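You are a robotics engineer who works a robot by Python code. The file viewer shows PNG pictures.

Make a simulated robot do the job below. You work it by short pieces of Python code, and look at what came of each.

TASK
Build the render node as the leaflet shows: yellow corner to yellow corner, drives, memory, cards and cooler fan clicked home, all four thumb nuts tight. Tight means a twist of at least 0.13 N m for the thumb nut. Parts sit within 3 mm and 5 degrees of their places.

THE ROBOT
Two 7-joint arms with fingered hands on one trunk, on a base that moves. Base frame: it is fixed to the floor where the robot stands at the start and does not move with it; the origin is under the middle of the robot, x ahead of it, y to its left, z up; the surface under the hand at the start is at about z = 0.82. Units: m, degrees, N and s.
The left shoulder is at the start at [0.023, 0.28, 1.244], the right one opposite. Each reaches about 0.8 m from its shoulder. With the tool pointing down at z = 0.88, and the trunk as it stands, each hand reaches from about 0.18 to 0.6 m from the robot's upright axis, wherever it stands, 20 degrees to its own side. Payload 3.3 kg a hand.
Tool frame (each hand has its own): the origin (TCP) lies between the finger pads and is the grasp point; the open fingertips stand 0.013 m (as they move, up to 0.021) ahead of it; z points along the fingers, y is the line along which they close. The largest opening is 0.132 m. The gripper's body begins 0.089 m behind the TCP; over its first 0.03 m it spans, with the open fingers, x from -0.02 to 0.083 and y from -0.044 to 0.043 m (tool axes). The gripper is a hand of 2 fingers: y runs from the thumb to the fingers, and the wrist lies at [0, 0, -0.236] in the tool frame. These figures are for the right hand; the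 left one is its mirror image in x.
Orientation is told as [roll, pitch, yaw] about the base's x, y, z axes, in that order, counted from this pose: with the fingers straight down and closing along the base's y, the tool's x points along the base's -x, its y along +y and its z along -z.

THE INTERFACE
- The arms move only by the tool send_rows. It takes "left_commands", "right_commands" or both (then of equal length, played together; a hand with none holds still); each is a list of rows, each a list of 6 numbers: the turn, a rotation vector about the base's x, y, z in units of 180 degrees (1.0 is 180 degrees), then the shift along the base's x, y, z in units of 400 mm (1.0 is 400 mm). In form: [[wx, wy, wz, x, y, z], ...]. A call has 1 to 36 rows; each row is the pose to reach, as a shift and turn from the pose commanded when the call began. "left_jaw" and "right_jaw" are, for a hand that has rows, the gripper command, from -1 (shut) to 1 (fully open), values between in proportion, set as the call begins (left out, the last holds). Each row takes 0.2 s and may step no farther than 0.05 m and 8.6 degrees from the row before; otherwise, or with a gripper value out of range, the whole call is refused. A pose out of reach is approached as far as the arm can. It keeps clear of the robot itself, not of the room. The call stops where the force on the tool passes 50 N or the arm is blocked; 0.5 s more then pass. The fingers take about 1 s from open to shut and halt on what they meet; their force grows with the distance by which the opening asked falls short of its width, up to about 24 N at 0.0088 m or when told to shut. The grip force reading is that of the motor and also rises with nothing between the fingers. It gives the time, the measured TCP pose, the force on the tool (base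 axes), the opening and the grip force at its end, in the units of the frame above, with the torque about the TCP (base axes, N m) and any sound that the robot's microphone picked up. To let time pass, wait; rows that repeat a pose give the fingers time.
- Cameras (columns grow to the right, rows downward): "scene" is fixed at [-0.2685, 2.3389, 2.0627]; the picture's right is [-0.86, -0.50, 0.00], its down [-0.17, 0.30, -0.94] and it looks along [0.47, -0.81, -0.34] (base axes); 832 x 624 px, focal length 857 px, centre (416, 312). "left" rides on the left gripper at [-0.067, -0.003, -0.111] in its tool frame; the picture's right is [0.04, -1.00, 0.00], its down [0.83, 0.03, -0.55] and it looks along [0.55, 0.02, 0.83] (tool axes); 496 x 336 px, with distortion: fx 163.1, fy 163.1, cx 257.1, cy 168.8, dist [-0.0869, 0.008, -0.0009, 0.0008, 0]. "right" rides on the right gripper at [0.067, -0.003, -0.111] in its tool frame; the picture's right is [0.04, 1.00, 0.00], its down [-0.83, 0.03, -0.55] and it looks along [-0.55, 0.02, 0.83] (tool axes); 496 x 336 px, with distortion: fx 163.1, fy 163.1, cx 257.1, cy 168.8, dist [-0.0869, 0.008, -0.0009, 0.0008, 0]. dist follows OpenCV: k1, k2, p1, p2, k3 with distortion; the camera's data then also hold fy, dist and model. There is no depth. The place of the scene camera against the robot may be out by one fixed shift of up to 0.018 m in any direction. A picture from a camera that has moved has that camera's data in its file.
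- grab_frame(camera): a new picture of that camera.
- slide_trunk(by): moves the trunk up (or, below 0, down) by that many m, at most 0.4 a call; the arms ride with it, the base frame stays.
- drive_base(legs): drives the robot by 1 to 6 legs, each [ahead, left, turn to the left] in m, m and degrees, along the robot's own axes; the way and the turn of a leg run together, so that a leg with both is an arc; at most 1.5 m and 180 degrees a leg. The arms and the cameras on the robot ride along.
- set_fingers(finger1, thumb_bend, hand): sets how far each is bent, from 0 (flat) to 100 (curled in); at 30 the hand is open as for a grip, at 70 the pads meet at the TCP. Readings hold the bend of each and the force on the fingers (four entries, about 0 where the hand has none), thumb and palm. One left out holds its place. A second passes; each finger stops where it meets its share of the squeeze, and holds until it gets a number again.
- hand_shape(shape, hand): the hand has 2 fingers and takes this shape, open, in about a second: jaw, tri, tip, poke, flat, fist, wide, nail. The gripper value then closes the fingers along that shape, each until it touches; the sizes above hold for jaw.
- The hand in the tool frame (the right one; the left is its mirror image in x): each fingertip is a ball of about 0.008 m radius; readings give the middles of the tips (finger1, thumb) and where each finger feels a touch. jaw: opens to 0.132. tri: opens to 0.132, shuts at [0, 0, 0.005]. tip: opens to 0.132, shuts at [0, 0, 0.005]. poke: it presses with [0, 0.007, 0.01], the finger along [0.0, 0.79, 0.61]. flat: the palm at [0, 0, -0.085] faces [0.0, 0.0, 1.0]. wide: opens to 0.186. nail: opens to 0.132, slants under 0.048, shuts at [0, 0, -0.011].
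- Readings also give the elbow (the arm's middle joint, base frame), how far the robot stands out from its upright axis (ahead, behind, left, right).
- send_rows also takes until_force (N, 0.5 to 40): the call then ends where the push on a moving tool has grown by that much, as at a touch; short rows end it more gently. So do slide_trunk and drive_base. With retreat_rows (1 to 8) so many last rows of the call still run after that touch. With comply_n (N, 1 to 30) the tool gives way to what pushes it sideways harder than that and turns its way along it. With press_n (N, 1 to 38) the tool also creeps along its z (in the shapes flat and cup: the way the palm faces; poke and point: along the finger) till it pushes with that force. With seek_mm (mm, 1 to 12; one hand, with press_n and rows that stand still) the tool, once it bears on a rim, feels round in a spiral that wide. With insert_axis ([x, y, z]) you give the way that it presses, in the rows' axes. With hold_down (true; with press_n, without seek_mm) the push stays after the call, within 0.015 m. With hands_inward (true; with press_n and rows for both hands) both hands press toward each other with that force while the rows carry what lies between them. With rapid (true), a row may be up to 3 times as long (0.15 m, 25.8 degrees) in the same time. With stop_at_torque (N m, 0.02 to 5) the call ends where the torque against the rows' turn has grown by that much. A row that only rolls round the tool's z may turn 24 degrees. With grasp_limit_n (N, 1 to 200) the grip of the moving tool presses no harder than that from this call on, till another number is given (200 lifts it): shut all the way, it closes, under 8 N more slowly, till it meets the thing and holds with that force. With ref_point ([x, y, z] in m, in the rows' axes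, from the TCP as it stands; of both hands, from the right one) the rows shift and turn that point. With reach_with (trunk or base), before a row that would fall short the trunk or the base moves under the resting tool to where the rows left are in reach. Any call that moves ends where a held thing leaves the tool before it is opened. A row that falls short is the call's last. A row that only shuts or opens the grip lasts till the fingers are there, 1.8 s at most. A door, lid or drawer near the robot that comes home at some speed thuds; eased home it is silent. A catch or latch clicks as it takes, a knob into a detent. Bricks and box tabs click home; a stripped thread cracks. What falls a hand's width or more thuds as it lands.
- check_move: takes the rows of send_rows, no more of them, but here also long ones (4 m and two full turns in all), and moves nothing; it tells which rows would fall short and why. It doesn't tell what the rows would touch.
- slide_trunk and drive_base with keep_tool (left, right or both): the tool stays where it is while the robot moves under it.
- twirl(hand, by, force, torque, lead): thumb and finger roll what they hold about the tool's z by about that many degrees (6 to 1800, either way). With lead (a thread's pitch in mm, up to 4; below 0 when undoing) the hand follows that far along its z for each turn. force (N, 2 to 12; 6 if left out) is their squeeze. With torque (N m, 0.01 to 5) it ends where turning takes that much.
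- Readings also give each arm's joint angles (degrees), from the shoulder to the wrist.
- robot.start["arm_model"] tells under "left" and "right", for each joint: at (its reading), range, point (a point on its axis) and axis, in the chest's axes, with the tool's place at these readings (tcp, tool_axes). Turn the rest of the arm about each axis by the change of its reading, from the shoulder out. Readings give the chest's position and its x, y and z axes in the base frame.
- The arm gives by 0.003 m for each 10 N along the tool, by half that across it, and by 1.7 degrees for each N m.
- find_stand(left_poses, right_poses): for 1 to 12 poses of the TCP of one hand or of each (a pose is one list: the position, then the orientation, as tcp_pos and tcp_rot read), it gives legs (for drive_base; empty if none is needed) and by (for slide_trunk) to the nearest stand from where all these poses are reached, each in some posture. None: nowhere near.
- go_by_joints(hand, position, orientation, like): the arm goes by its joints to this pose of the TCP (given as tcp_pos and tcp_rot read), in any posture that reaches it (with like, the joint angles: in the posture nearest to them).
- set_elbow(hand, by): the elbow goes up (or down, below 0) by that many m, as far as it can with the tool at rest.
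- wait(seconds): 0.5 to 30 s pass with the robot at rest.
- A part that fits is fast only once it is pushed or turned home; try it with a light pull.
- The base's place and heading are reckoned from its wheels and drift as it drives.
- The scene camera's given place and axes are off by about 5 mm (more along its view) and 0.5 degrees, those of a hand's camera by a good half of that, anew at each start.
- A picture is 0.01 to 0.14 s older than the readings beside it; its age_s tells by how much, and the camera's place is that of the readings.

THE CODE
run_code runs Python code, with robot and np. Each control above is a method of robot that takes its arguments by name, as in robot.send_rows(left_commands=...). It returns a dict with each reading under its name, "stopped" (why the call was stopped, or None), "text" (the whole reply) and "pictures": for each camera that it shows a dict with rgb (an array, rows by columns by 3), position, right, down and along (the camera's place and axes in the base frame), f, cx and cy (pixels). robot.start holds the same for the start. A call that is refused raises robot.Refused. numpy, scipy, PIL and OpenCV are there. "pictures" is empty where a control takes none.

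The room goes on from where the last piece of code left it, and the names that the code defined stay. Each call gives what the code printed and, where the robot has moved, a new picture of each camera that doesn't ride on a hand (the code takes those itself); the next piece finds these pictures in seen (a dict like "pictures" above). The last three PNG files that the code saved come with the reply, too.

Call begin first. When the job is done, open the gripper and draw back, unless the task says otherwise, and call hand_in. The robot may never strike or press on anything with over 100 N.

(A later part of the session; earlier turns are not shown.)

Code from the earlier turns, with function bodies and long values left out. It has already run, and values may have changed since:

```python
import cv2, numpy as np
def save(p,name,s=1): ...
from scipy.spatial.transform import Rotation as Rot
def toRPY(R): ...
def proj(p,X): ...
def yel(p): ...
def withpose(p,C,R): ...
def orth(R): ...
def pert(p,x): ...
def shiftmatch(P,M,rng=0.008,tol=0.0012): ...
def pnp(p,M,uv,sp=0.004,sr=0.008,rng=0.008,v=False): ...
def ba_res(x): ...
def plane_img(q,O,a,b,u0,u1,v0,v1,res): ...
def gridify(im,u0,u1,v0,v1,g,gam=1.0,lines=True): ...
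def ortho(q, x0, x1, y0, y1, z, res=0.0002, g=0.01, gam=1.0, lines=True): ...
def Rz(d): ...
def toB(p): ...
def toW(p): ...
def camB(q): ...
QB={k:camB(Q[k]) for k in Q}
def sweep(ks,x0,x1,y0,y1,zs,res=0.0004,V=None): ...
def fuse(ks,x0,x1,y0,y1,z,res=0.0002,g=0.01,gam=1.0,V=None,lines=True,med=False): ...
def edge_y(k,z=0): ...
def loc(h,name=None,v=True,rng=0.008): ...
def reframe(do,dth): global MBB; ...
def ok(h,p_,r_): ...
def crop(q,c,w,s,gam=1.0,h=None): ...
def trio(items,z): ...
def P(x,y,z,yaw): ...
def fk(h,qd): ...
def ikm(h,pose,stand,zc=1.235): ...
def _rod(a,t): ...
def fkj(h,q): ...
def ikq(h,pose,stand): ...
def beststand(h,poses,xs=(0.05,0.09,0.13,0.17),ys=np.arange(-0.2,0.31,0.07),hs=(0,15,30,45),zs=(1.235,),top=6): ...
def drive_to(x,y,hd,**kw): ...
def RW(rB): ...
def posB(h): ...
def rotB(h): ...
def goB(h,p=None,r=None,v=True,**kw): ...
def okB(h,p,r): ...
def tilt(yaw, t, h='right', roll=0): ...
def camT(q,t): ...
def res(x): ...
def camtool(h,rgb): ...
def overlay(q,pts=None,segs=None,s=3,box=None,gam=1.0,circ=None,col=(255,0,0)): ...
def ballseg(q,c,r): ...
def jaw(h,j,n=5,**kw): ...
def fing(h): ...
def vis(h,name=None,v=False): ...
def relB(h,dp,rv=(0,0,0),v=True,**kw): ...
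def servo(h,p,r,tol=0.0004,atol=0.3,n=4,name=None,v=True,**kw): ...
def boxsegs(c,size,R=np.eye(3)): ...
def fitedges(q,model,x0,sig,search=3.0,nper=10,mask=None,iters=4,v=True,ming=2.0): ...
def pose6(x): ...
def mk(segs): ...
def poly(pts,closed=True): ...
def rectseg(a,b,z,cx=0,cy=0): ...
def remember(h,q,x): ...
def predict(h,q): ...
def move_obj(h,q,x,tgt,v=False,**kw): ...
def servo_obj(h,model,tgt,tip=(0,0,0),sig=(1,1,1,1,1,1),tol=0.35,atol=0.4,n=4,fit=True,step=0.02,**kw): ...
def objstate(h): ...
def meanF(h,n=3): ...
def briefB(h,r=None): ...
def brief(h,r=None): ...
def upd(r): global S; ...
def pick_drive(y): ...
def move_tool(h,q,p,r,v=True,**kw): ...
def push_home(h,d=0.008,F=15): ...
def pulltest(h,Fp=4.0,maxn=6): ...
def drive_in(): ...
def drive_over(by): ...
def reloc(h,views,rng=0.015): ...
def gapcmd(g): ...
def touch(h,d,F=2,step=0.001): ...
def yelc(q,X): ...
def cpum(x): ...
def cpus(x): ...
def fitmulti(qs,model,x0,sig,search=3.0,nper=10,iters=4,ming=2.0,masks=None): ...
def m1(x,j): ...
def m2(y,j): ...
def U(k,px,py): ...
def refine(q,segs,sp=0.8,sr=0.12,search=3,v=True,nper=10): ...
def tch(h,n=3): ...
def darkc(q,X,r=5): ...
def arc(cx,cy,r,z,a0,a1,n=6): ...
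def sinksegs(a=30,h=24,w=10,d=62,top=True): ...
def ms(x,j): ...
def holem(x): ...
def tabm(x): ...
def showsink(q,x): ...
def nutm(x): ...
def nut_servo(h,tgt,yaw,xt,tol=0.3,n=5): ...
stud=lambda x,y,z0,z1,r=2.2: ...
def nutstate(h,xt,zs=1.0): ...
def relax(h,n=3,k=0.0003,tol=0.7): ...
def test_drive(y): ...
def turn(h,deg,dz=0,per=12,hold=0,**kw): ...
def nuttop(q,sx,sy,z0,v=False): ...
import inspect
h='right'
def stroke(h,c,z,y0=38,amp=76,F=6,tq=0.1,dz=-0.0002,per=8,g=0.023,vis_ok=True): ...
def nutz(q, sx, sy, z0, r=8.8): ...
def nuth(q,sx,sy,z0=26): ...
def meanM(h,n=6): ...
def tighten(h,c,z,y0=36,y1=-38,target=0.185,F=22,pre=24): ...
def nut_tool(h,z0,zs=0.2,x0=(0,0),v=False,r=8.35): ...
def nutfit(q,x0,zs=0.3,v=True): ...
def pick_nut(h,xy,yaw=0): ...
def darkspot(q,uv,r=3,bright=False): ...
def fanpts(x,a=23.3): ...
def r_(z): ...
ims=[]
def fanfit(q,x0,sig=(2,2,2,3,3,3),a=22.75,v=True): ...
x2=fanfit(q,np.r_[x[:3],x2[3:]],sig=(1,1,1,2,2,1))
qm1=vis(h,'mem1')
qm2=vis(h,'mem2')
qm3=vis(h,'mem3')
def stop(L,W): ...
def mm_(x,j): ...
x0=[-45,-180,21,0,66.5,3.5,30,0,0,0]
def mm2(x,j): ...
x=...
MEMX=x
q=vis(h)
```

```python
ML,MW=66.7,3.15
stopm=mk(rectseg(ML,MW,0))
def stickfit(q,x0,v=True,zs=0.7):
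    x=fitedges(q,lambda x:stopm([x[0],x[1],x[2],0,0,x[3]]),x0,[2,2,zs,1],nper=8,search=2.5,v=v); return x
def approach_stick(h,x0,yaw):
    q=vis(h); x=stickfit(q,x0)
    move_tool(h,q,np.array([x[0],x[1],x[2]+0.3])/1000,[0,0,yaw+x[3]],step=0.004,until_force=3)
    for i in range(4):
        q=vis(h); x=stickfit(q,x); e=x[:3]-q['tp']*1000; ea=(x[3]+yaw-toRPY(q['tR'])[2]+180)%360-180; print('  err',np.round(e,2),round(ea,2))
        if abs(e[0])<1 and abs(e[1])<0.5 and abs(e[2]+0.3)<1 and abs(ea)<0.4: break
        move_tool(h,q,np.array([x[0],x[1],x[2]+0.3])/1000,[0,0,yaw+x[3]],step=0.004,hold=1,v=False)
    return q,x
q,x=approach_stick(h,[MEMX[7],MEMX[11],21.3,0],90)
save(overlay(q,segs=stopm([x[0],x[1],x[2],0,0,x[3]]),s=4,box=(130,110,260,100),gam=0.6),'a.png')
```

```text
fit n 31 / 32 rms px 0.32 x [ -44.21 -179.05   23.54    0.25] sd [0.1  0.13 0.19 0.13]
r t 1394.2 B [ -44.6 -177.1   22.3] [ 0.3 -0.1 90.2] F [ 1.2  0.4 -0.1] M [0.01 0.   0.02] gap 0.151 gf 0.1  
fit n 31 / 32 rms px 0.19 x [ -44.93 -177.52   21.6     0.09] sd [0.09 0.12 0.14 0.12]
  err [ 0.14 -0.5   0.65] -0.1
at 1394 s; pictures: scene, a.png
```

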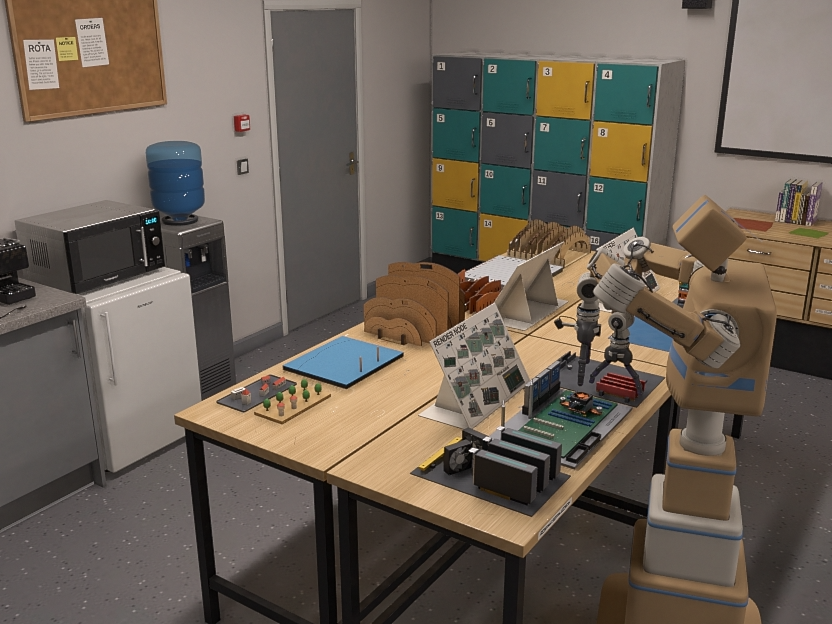

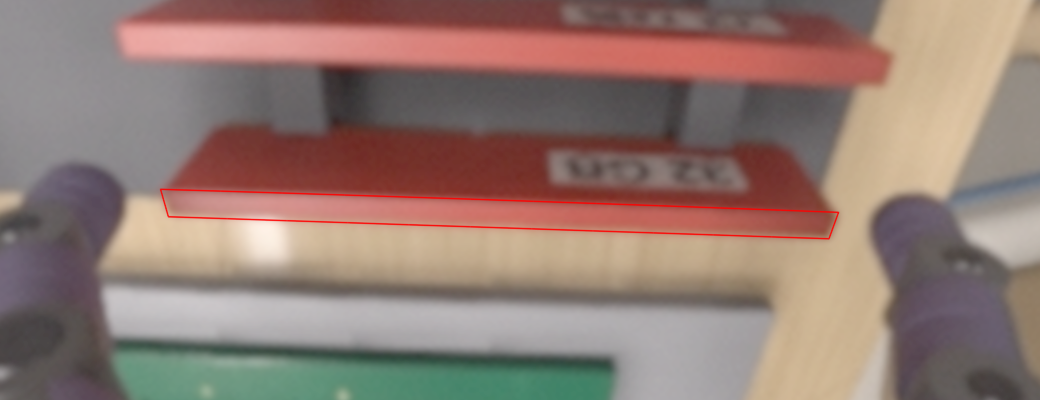

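```python
jaw(h,-1,n=6,grasp_limit_n=10); tch(h,4); briefB(h)
q=vis(h); x=stickfit(q,x); print(np.round(x[:3]-q['tp']*1000,2))
relB(h,[0,0,0.016],step=0.002,until_force=4)
relB(h,[0,0,0.034],step=0.006,until_force=4); tch(h,4)
q=vis(h)
save(overlay(q,s=5,box=(140,110,240,100),gam=0.6),'a.png')
```

```text
t 1398.7 touch [[-0.0, 66.1, -0.2], [-0.1, -67.0, -0.8]] gap 0.1307 ff [10.3, 0.0, 0.0, 0.1, 10.1, 0.1] tips [[0.7, 72.3, 6.2], [-0.1, -74.8, 4.4]]
r t 1398.7 B [ -44.4 -179.    22. ] [ 0.2 -0.2 90.2] F [0.2 0.6 2.2] M [ 0.   -0.03 -0.04] gap 0.1307 gf 10.2  
fit n 32 / 32 rms px 0.22 x [ -44.76 -177.02   19.59    0.09] sd [0.12 0.15 0.2  0.15]
[ 0.62  0.98 -2.74]
r t 1400.7 B [ -43.8 -178.2   38.5] [ 0.2 -0.2 90.2] F [-0.4 -0.  -0.2] M [ 0.01  0.02 -0.01] gap 0.1307 gf 10.2  
r t 1402.7 B [ -43.6 -177.2   73.1] [ 0.2 -0.2 90.2] F [ 0.8 -0.4  0.2] M [-0.01 -0.01  0.  ] gap 0.1307 gf 10.5  
t 1404.8 touch [[0.1, 66.2, -0.0], [0.2, -67.0, 0.3]] gap 0.1307 ff [10.0, 0.1, 0.0, 0.0, 10.0, 0.1] tips [[0.7, 72.3, 6.2], [-0.1, -74.8, 4.4]]
at 1405 s; pictures: scene, a.png
```

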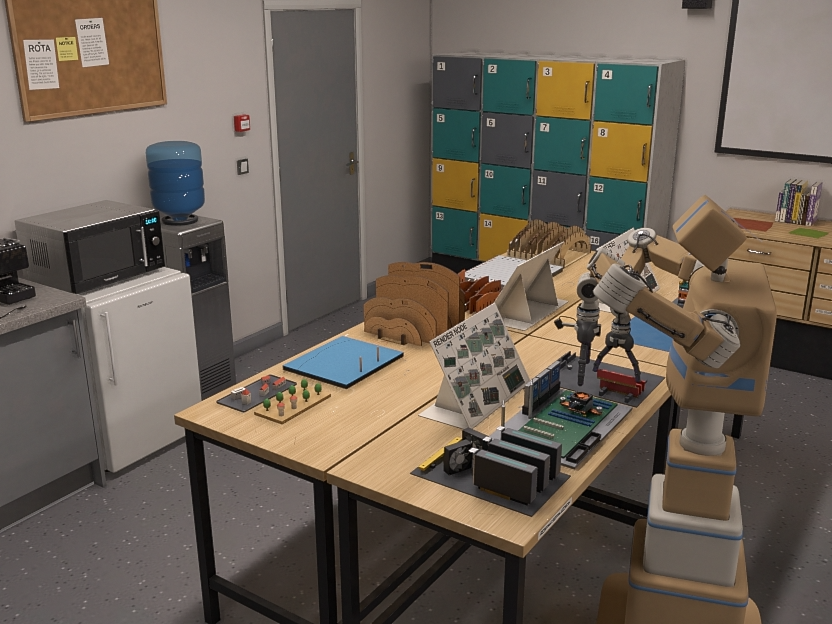

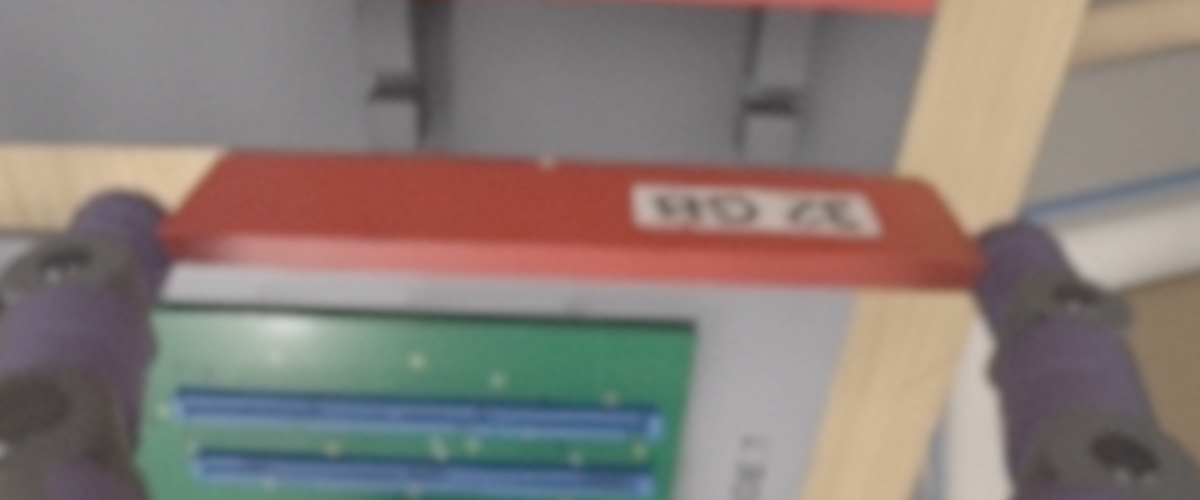

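```python
print(posB('left'),toRPY(rotB('left')))
def stickm(x,Hs=26,side=-1):
    sg=rectseg(ML,MW,0)+[((-ML,side*MW,0),(-ML,side*MW,-Hs)),((ML,side*MW,0),(ML,side*MW,-Hs)),((-ML,side*MW,-Hs),(0,side*MW,-Hs)),((12,side*MW,-Hs),(ML,side*MW,-Hs))]
    return mk(sg)(x[:6])
goB(h,np.array([-20,-150,110])/1000,[0,0,90],step=0.015); tch(h,2)
q=vis(h); print(q['n'])
x=fitedges(q,lambda x:stickm(x,x[6]),list(q['tp']*1000+[0,0.5,-1.5])+[0,0,0,27],[1.5,1.5,1.5,0.01,1,1,3],nper=8,search=2.5)
print(x[:3]-q['tp']*1000)
save(overlay(q,segs=stickm(x,x[6]),s=6,box=(155,120,200,70),gam=0.7),'a.png')
for p,r in [([0,60,110],[0,0,-70]),([0,30,90],[0,0,-70]),([-30,60,100],[0,0,-60])]:
    print(p,okB('left',np.array(p)/1000,r))
```

```text
[-0.1295  0.3176  0.2905] [-0.1     0.     17.1932]
r t 1406.0 B [ -18.6 -147.9  109.9] [-0.2  0.3 90.2] F [ 0.4  0.5 -0.7] M [ 0.02 -0.02  0.01] gap 0.1307 gf 10.2  
t 1407.0 touch [[0.0, 66.2, -0.3], [-0.0, -67.0, 0.3]] gap 0.1307 ff [10.1, 0.0, 0.0, 0.0, 10.0, 0.0] tips [[0.7, 72.3, 6.2], [-0.1, -74.8, 4.4]]
3
fit n 46 / 64 rms px 0.43 x [ -17.56 -148.41  105.94   -0.      1.81    1.64   22.88] sd [0.6  0.12 0.16 0.01 0.83 0.45 0.42]
[ 1.8667  0.7154 -2.8185]
[0.5005 0.0198 0.9496] [[-0.2825  0.9593  0.    ]
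 [ 0.9593  0.2825  0.    ]
 [ 0.      0.     -1.    ]] left hand would fall short: row 4, 5 (row 4: the arm would meet the robot's body; short by 0.046 m and 12.0 degrees; no clear posture reaches the last pose from here; it does with the base 0.0 m ahead and -0.1 to the left; it does with the tool turned by [-14.0, -26.0, 0.0] degrees about the base ax
[0, 60, 110] False
[ 0.4986 -0.0101  0.9296] [[-0.2825  0.9593  0.    ]
 [ 0.9593  0.2825  0.    ]
 [ 0.      0.     -1.    ]] left hand would fall short: row 4, 5 (row 4: the arm would meet the robot's body; short by 0.072 m and 17.0 degrees; no clear posture reaches the last pose from here; it does with the base 0.0 m ahead and -0.2 to the left; it does with the tool turned by [-29.0, -8.0, 0.0] degrees about the base axe
[0, 30, 90] False
[0.4705 0.0217 0.9396] [[-0.4447  0.8957  0.    ]
 [ 0.8957  0.4447  0.    ]
 [ 0.      0.     -1.    ]] left hand would fall short: row 3, 4 (row 3: the arm would meet the robot's body; short by 0.018 m and 4.0 degrees; no clear posture reaches the last pose from here; it does with the base 0.0 m ahead and -0.1 to the left; it does with the tool turned by [-13.0, -7.0, 0.0] degrees about the base axes
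[-30, 60, 100] False
at 1407 s; pictures: scene, a.png
```

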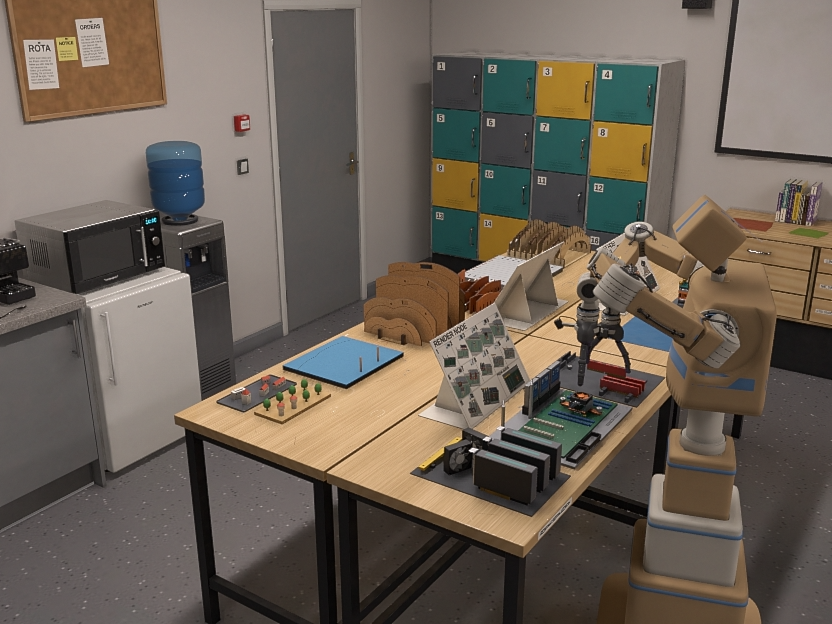

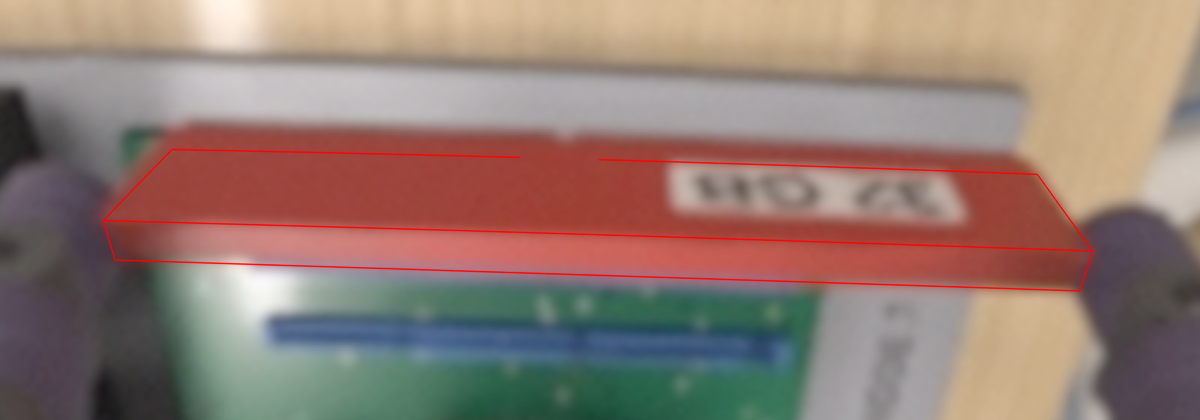

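```python
x=fitedges(q,lambda x:stickm(x,x[6]),list(q['tp']*1000+[0,0.5,-1.5])+[0,0,0,34],[1.5,1.5,1.5,0.01,0.5,0.5,3],nper=8,search=2.5)
print(x[:3]-q['tp']*1000)
a=overlay(q,segs=stickm(x,x[6]),s=8,box=(165,125,180,50),gam=0.7,col=(0,255,255))
b=overlay(q,s=8,box=(165,125,180,50),gam=0.6)
g=cv2.cvtColor(b,cv2.COLOR_RGB2GRAY); g=np.clip((g.astype(float)-60)*2.2,0,255).astype(np.uint8)
save(np.vstack([a,b,np.dstack([g]*3)]),'a.png')
print([k for k in QB])
```

```text
fit n 56 / 64 rms px 0.41 x [ -18.84 -148.58  106.     -0.     -0.01    0.32   32.41] sd [0.29 0.13 0.17 0.01 0.38 0.2  0.31]
[ 0.5877  0.5399 -2.7609]
['t5', 'cl9', 't4', 'cl3', 'cl4', 'cl8', 'cl0', 'cl1', 'cl2', 'cl5', 'cl6', 'b1', 'b2', 'b3', 'm0', 'm1', 'm2', 'm3', 'm4', 'm5', 'cr0', 'cr1', 'cr2', 'cr3', 'cr4', 'cr5', 'cr6', 'cr7', 'cr8', 'c1', 'c2', 'c3', 'd1', 'd2', 'd3', 'd4', 'h1', 'e1', 'e2', 'e3', 's1', 's2', 's3', 's4', 's5', 'n1', 'i1', 'i2', 'i3', 'now', 'sinktop1', 'sinktop2', 'sinktop3', 'fan1', 'fan2', 'fan3', 'mem1', 'mem2', 'mem3']
at 1407 s; pictures: a.png
```

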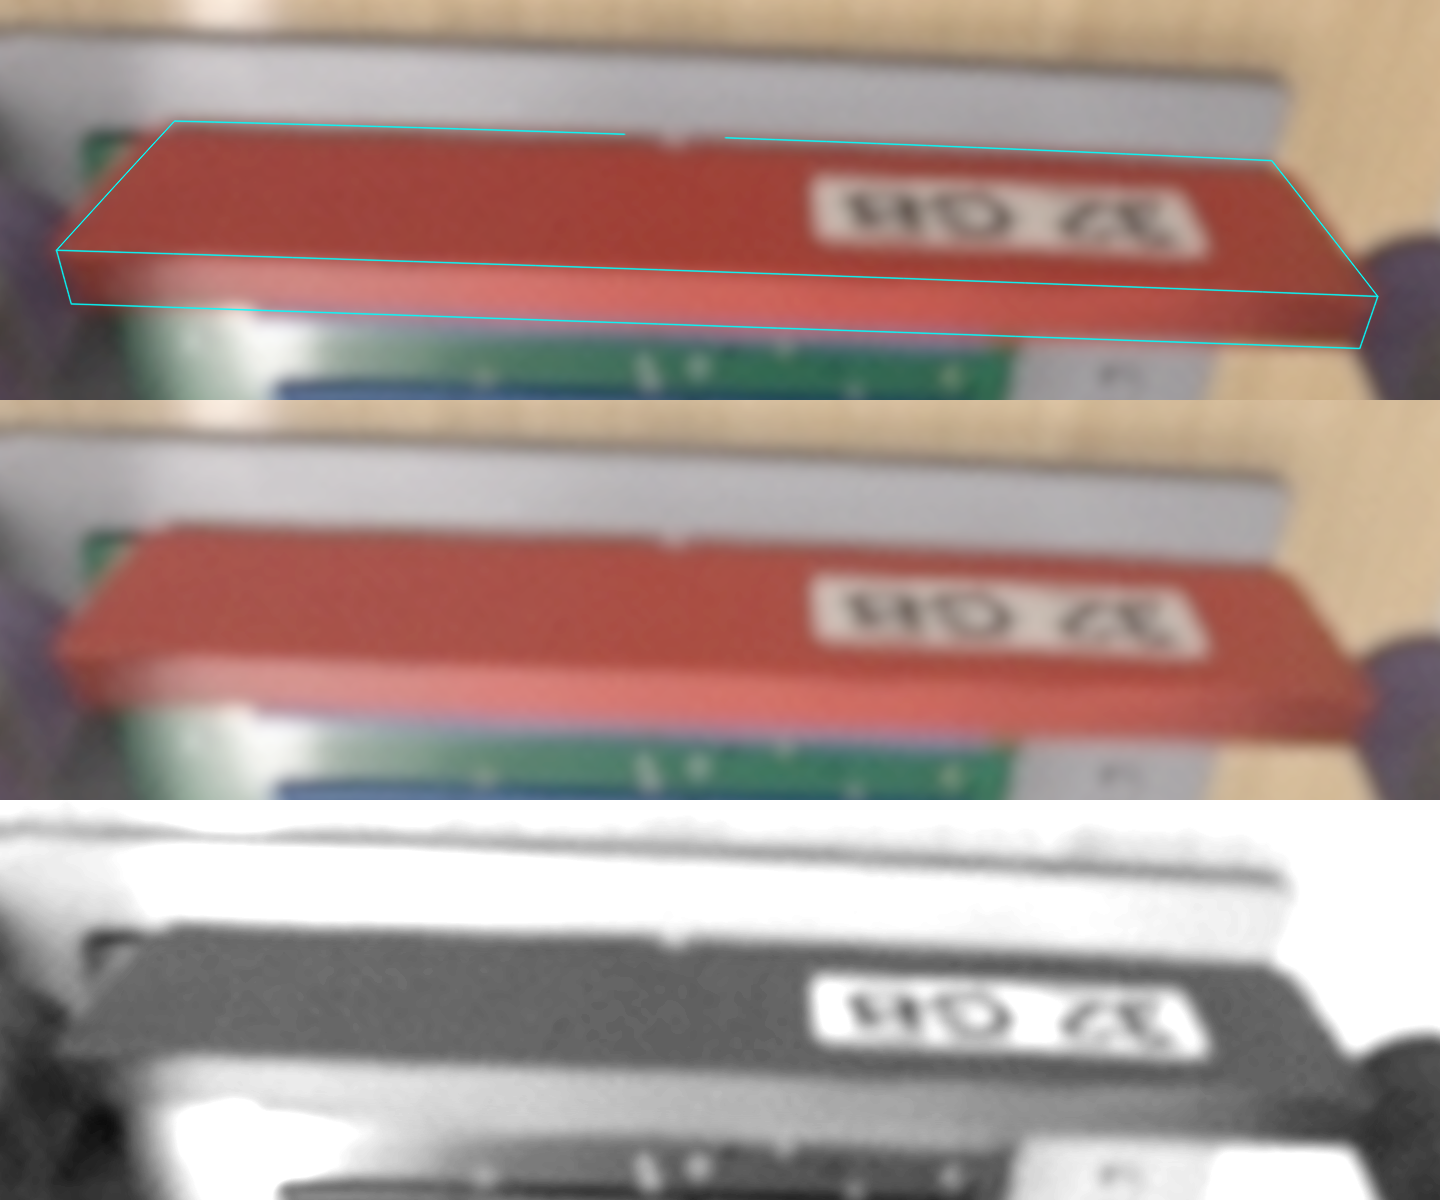

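```python
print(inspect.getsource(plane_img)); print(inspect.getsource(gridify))
cands=[]
for k,qq in QB.items():
    uv=proj(qq,np.array([[-44,-176,5],[-105,-176,5],[20,-176,5]])/1000)
    d=np.array([-0.044,-0.176,0.005])-qq['position']
    if (uv[:,0]>0).all() and (uv[:,0]<496).all() and (uv[:,1]>0).all() and (uv[:,1]<336).all() and d[1]<0 and d@qq['along']>0:
        cands.append((np.linalg.norm(d)**2/abs(d[1]),k,qq['n']))
cands.sort(); print(cands[:12])
ims=[]
for _,k,n in cands[:5]:
    im=plane_img(QB[k],np.array([0,-0.1762,0]),np.array([1.,0,0]),np.array([0,0,1.]),-0.125,0.035,-0.025,0.03,0.00016)
    ims.append(gridify(im,-0.125,0.035,-0.025,0.03,0.01,gam=0.6))
save(np.vstack(ims),'a.png')
```

```text
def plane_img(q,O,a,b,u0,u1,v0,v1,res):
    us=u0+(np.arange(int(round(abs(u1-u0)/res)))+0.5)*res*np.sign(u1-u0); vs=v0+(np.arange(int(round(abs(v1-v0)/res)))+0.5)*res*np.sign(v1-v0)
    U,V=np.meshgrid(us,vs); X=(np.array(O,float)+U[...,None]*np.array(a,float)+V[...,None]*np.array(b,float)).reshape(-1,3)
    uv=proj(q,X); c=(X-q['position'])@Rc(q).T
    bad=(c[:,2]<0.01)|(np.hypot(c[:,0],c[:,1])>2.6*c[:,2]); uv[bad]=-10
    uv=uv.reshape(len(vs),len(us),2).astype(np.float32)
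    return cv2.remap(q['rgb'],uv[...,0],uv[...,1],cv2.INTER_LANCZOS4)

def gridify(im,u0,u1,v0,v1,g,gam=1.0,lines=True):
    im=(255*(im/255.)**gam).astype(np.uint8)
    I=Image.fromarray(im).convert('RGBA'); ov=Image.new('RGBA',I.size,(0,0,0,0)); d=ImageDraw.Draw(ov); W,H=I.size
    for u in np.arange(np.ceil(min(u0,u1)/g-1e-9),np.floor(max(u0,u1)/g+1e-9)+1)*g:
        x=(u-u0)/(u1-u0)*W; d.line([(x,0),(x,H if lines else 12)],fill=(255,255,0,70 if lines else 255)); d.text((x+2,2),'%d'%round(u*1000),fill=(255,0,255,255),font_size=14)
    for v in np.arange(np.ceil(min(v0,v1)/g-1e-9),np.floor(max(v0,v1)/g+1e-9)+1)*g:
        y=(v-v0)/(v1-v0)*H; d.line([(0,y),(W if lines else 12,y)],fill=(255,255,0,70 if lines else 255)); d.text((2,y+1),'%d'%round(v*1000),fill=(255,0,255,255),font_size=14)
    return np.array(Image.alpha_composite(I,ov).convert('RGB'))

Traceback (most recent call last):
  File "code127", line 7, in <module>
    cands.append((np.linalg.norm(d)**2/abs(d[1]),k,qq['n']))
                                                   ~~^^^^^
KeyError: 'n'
at 1407 s; pictures: none, as the robot has not moved
```

```python
cands=[]
for k,qq in QB.items():
    uv=proj(qq,np.array([[-44,-176,5],[-105,-176,5],[20,-176,5]])/1000)
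    d=np.array([-0.044,-0.176,0.005])-qq['position']
    if (uv[:,0]>0).all() and (uv[:,0]<496).all() and (uv[:,1]>0).all() and (uv[:,1]<336).all() and d[1]<0 and d@qq['along']>0:
        cands.append((round(np.linalg.norm(d)**2/abs(d[1]),3),k,qq.get('n')))
cands.sort(key=lambda c:c[0]); print(cands[:12])
ims=[]
for _,k,n in cands[:5]:
    im=plane_img(QB[k],np.array([0,-0.1762,0]),np.array([1.,0,0]),np.array([0,0,1.]),-0.125,0.035,0.03,-0.025,0.00016)
    ims.append(gridify(im,-0.125,0.035,0.03,-0.025,0.01,gam=0.6))
save(np.vstack(ims),'a.png')
```

```text
[(np.float64(0.331), 't5', None), (np.float64(0.349), 'sinktop3', np.int64(23)), (np.float64(0.352), 'cr1', None), (np.float64(0.356), 'cl9', None), (np.float64(0.361), 'e3', np.int64(39)), (np.float64(0.367), 'cl3', None), (np.float64(0.375), 'cl4', None), (np.float64(0.385), 'cr6', None), (np.float64(0.385), 'sinktop2', np.int64(9)), (np.float64(0.428), 'cl5', None), (np.float64(0.436), 'cl6', None), (np.float64(0.464), 'i1', np.int64(30))]
at 1407 s; pictures: a.png
```

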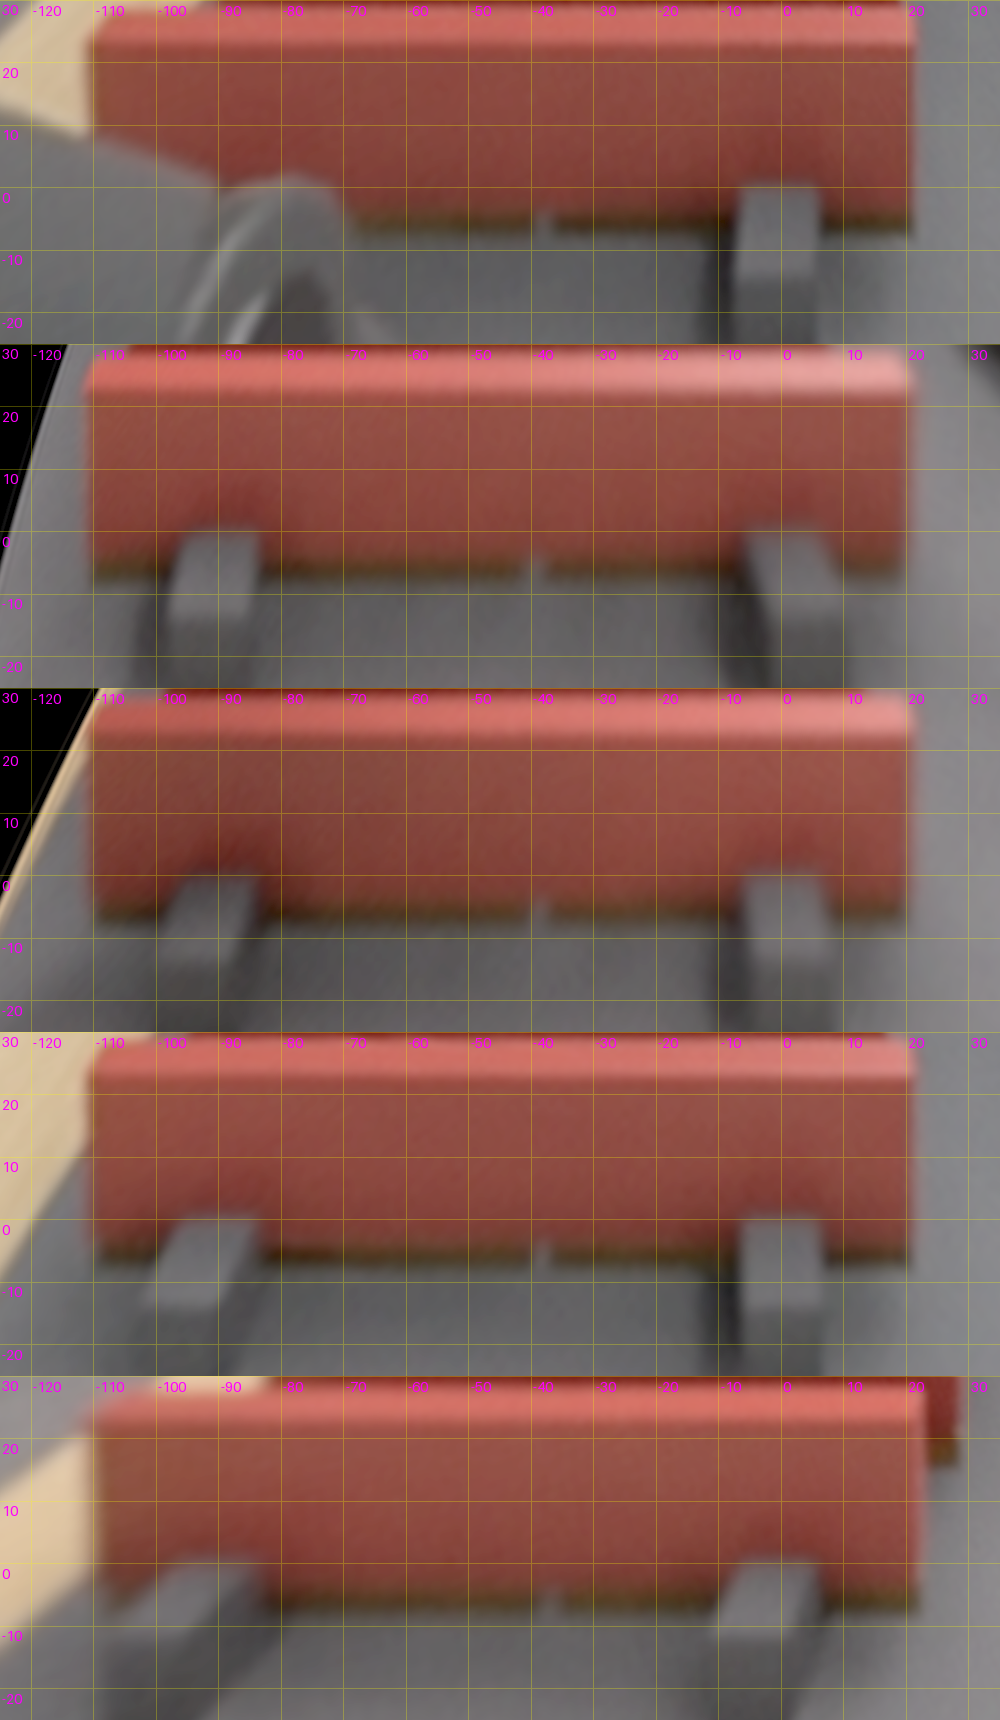

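```python
MH,MHS=31.3,26.3
def stickm(x,side=-1):
    # side=-1: the camera sees the model's -y face
    c,R=pose6(x); 
    sg=rectseg(ML,MW,0)[:]
    sg=[s for s in sg if abs(s[0][0]-s[1][0])>1]
    sg+=[((-ML,side*MW,-9),(-ML,side*MW,-MHS)),((ML,side*MW,-9),(ML,side*MW,-MHS))]
    # silhouette: whichever lower edge stands out more
    cam=R.T@(CAMPOS-c)*1000
    a=side*(side*MW-cam[1])/(cam[2]+MHS); b=side*(side*0.7-cam[1])/(cam[2]+MH)
    yy,zz=(side*MW,-MHS) if a>b else (side*0.7,-MH)
    sg+=[((-ML+2,yy,zz),(-10,yy,zz)),((10,yy,zz),(ML-2,yy,zz))]
    return mk(sg)(x[:6])
def stickpose(h,q,x0,side=-1,sig=(1,1.5,0.4,4,0.5,0.5),v=True):
    global CAMPOS; CAMPOS=q['position']
    return fitedges(q,lambda x:stickm(x,side),x0,sig,nper=8,search=2.5,v=v)
x=stickpose(h,q,list(q['tp']*1000+[0.4,0,-1.4])+[-4,0,0.2])
print(x[:3]-q['tp']*1000)
save(overlay(q,segs=stickm(x),s=8,box=(165,125,180,50),gam=0.7,col=(0,255,255)),'a.png')
ims=[]
for k in ['sinktop1','i1','cl3','cl4']:
    if k in QB: ims.append(ortho(QB[k],-0.08,0.08,-0.092,-0.048,0.007,res=0.00014,g=0.01,gam=0.7,lines=False))
print([i.shape for i in ims])
save(np.hstack(ims) if ims[0].shape[0]>ims[0].shape[1] else np.vstack(ims),'b.png')
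```

```text
fit n 45 / 48 rms px 0.32 x [ -18.79 -148.53  106.23   -5.79   -0.88   -0.17] sd [0.54 0.15 0.25 0.26 0.61 0.31]
[ 0.6387  0.5938 -2.5229]
[(1143, 314, 3), (1143, 314, 3), (1143, 314, 3), (1143, 314, 3)]
at 1407 s; pictures: a.png, b.png
```

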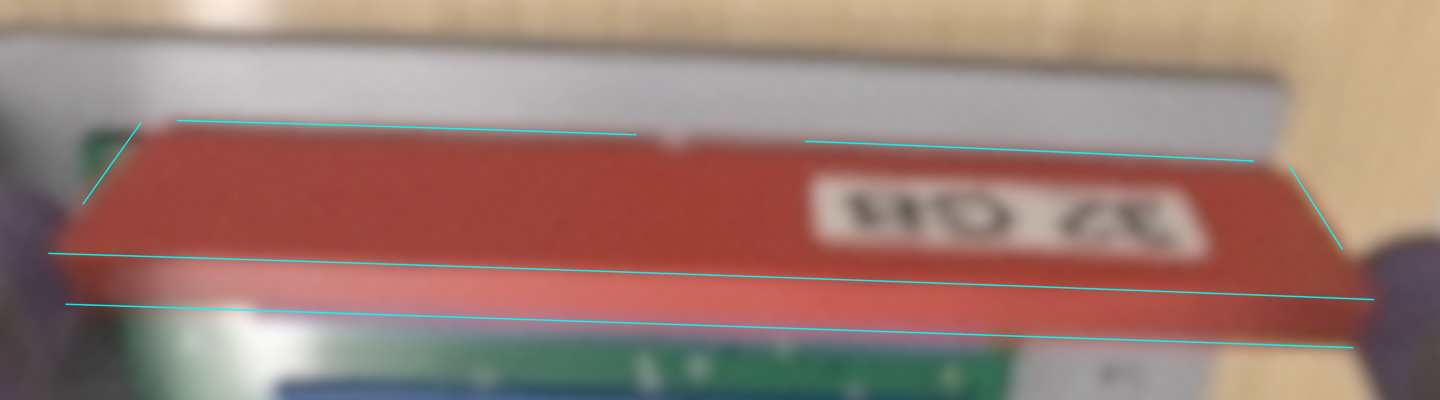

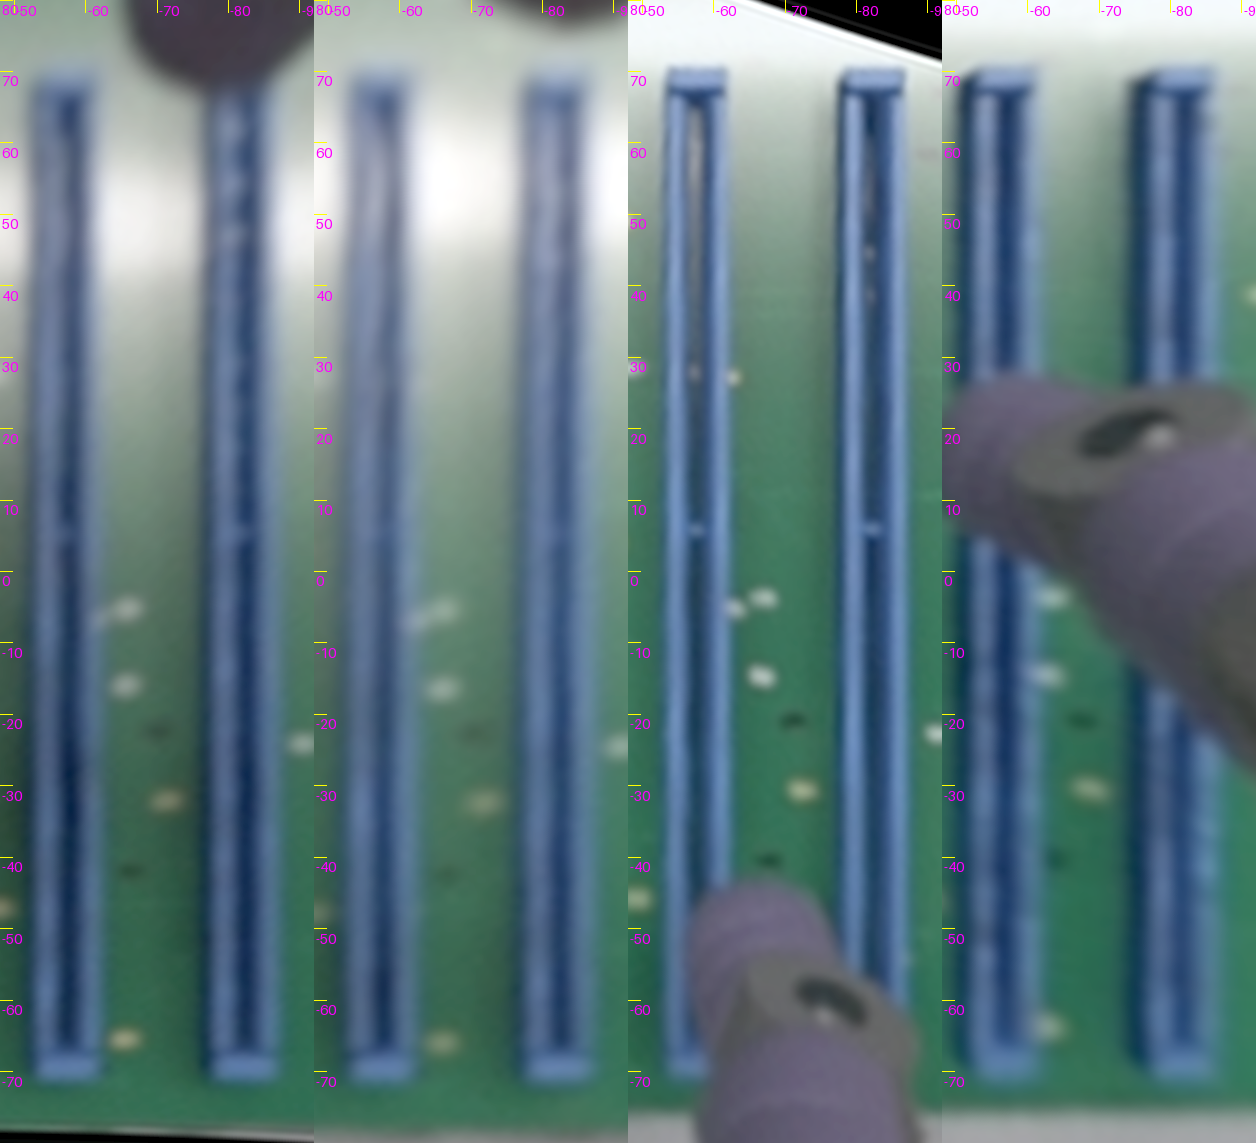

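```python
remember(h,q,x)
def stick_servo(h,tgt,side=-1,n=4,fit=False,tol=0.35):
    for i in range(n+1):
        q=vis(h); x=predict(h,q)
        if fit: x=stickpose(h,q,x,side,sig=(0.4,0.4,0.2,1.5,0.2,0.2),v=False); remember(h,q,x)
        c,R=pose6(x); ct,Rt=pose6(tgt); tip=np.array([0,0,-MH])/1000
        e=(ct+Rt@tip-c-R@tip)*1000; ea=Rot.from_matrix(Rt@R.T).as_rotvec(degrees=True)
        print(' n',q['n'],'tip err',np.round(e,2),'ang',np.round(ea,2))
        if i==n or (np.abs(e[:2]).max()<tol and abs(e[2])<1.5 and abs(ea[0])<1 and np.abs(ea[1:]).max()<0.35): break
        r=move_obj(h,q,x,tgt,hold=1,step=0.008,astep=3)
        if r['stopped']: break
    return q,x
def slotsegs(y): return mk(rectseg(70.7,4.1,0))([-0.3,y,7,0,0,0])
goB(h,np.array([0,-60,105])/1000,[0,0,90],step=0.015)
q=vis(h); x=predict(h,q); x=stickpose(h,q,x,sig=(0.4,0.4,0.2,1.5,0.2,0.2)); remember(h,q,x)
q,x=stick_servo(h,[-0.3,-57.4,55,0,0,0],n=2)
q,x=stick_servo(h,[-0.3,-57.4,44,0,0,0],n=3)
x2=stickpose(h,q,x,sig=(0.4,0.4,0.2,1.5,0.2,0.2)); tch(h,1)
save(np.vstack([overlay(q,segs=stickm(x)+slotsegs(-57.4),s=7,box=(155,105,200,80),gam=0.7,col=(0,255,255)),overlay(q,s=7,box=(155,105,200,80),gam=0.7)]),'a.png')
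```

```text
r t 1408.8 B [ -1.2 -62.  106.9] [-0.2  0.1 89.8] F [-0.6 -0.6 -0.5] M [ 0.02 -0.03  0.01] gap 0.1307 gf 10.6  
fit n 48 / 48 rms px 0.26 x [ -0.9  -61.3  104.16  -5.52  -1.02  -0.67] sd [0.18 0.12 0.16 0.26 0.18 0.11]
 n 10 tip err [  0.06   6.97 -49.37] ang [5.51 0.99 0.75]
 n 7 tip err [0.28 1.47 2.2 ] ang [-0.44 -0.37  0.05]
 n 7 tip err [ 0.2  -0.7  -0.24] ang [ 0.01 -0.08 -0.04]
 n 6 tip err [  0.25  -0.77 -11.03] ang [ 0.02 -0.07 -0.07]
 n 6 tip err [0.1  1.12 0.8 ] ang [-0.02 -0.24  0.07]
 n 7 tip err [-0.35 -0.5  -1.06] ang [0.16 0.55 0.01]
 n 6 tip err [ 1.01 -0.52  0.51] ang [ 0.03 -0.21  0.01]
fit n 48 / 48 rms px 0.34 x [ -1.78 -56.54  43.29   0.22   0.31   0.04] sd [0.2  0.14 0.19 0.28 0.19 0.13]
t 1413.8 touch [[0.0, 65.9, 0.6], [0.2, -67.8, -0.4]] gap 0.1307 ff [9.9, 0.1, 0.1, 0.0, 9.9, 0.1] tips [[0.7, 72.3, 6.2], [-0.1, -74.8, 4.4]]
at 1414 s; pictures: scene, a.png
```

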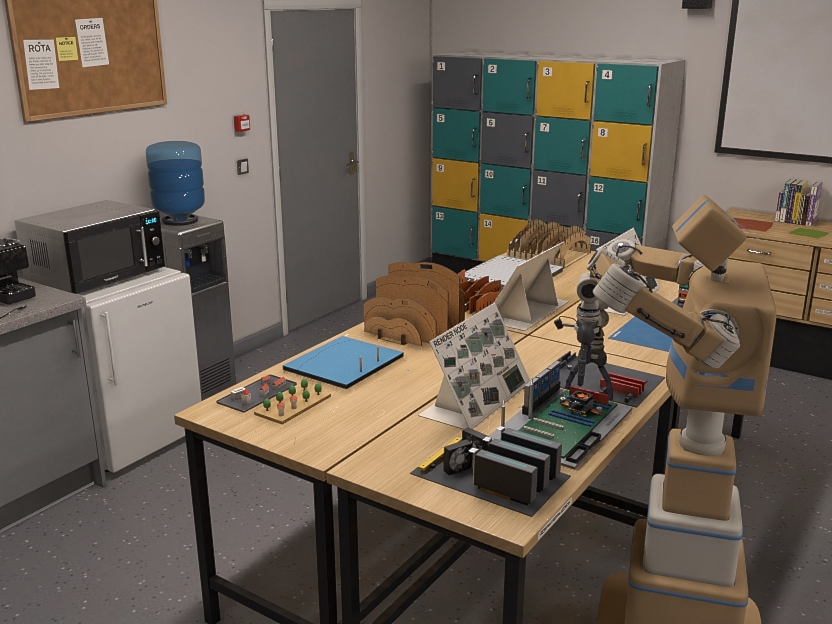

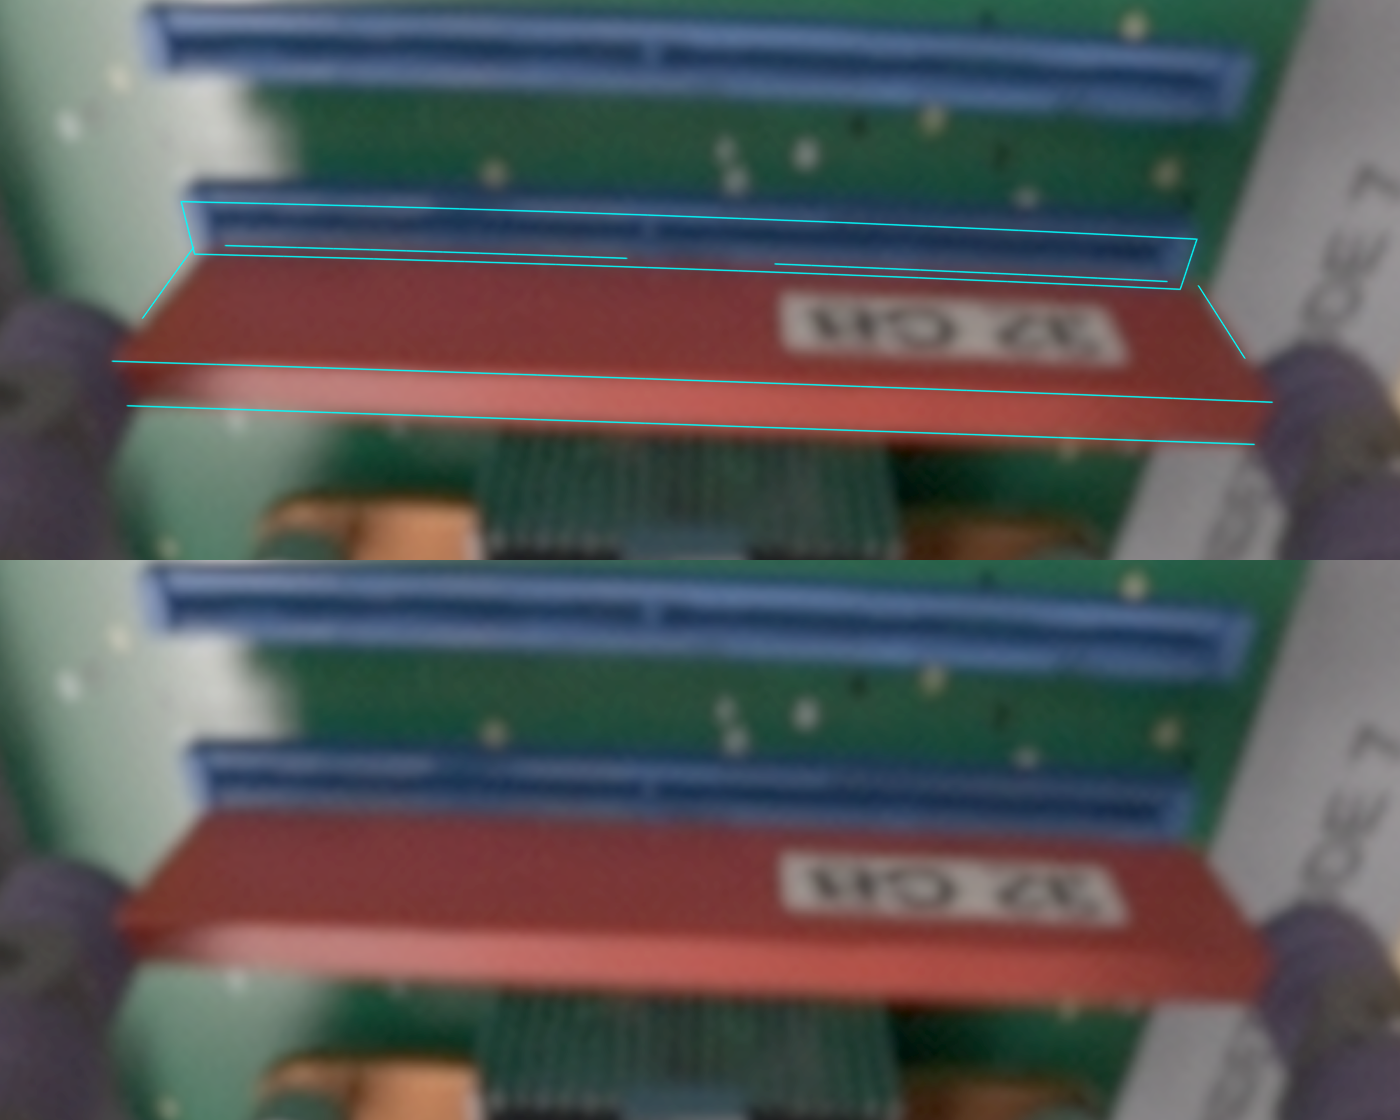

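```python
q,x=stick_servo(h,[-0.2,-57.4,41.5,0,0,0],n=3,tol=0.45)
relB(h,[0,0,-0.012],step=0.0008,until_force=3)
q,x=objstate(h); x2=stickpose(h,q,x,sig=(0.6,0.6,0.6,3,0.3,0.3)); print(meanF(h,4)); tch(h,1)
save(np.vstack([overlay(q,segs=stickm(x2)+slotsegs(-57.4),s=7,box=(155,105,200,80),gam=0.7,col=(0,255,255)),overlay(q,s=7,box=(155,105,200,80),gam=0.7)]),'a.png')
```

```text
n 6 tip err [ 1.27 -0.48 -2.19] ang [ 0.04 -0.23  0.02]
 n 6 tip err [-0.67  0.11 -0.81] ang [ 0.05 -0.19  0.01]
 n 5 tip err [-0.25  1.82  0.1 ] ang [-0.14  0.14  0.1 ]
 n 5 tip err [-0.29 -2.39  0.28] ang [-0.22  0.19  0.  ]
r t 1417.1 B [ -1.5 -56.1  43. ] [ 0.2 -5.4 90.4] F [ 0.1 -0.3  0.7] M [ 0.   -0.07 -0.02] gap 0.1292 gf 10.4 STOP stopped in row 6 (right hand): the force on the tool changed by as much as was asked; the commanded pose now l 
  obj [ -1.7 -55.7  40.4   0.2  -0.3   0. ] n 5
fit n 47 / 48 rms px 0.31 x [ -2.65 -55.21  40.51   0.67  -0.09   0.01] sd [0.29 0.15 0.21 0.27 0.3  0.2 ]
[-0.18  0.24  0.95]
t 1418.5 touch [[-0.5, 65.7, -0.2], [0.3, -67.3, -0.5]] gap 0.1292 ff [9.8, 0.0, 0.0, 0.0, 9.7, 0.0] tips [[0.6, 72.5, 5.1], [-0.1, -74.8, 4.4]]
at 1419 s; pictures: scene, a.png
```

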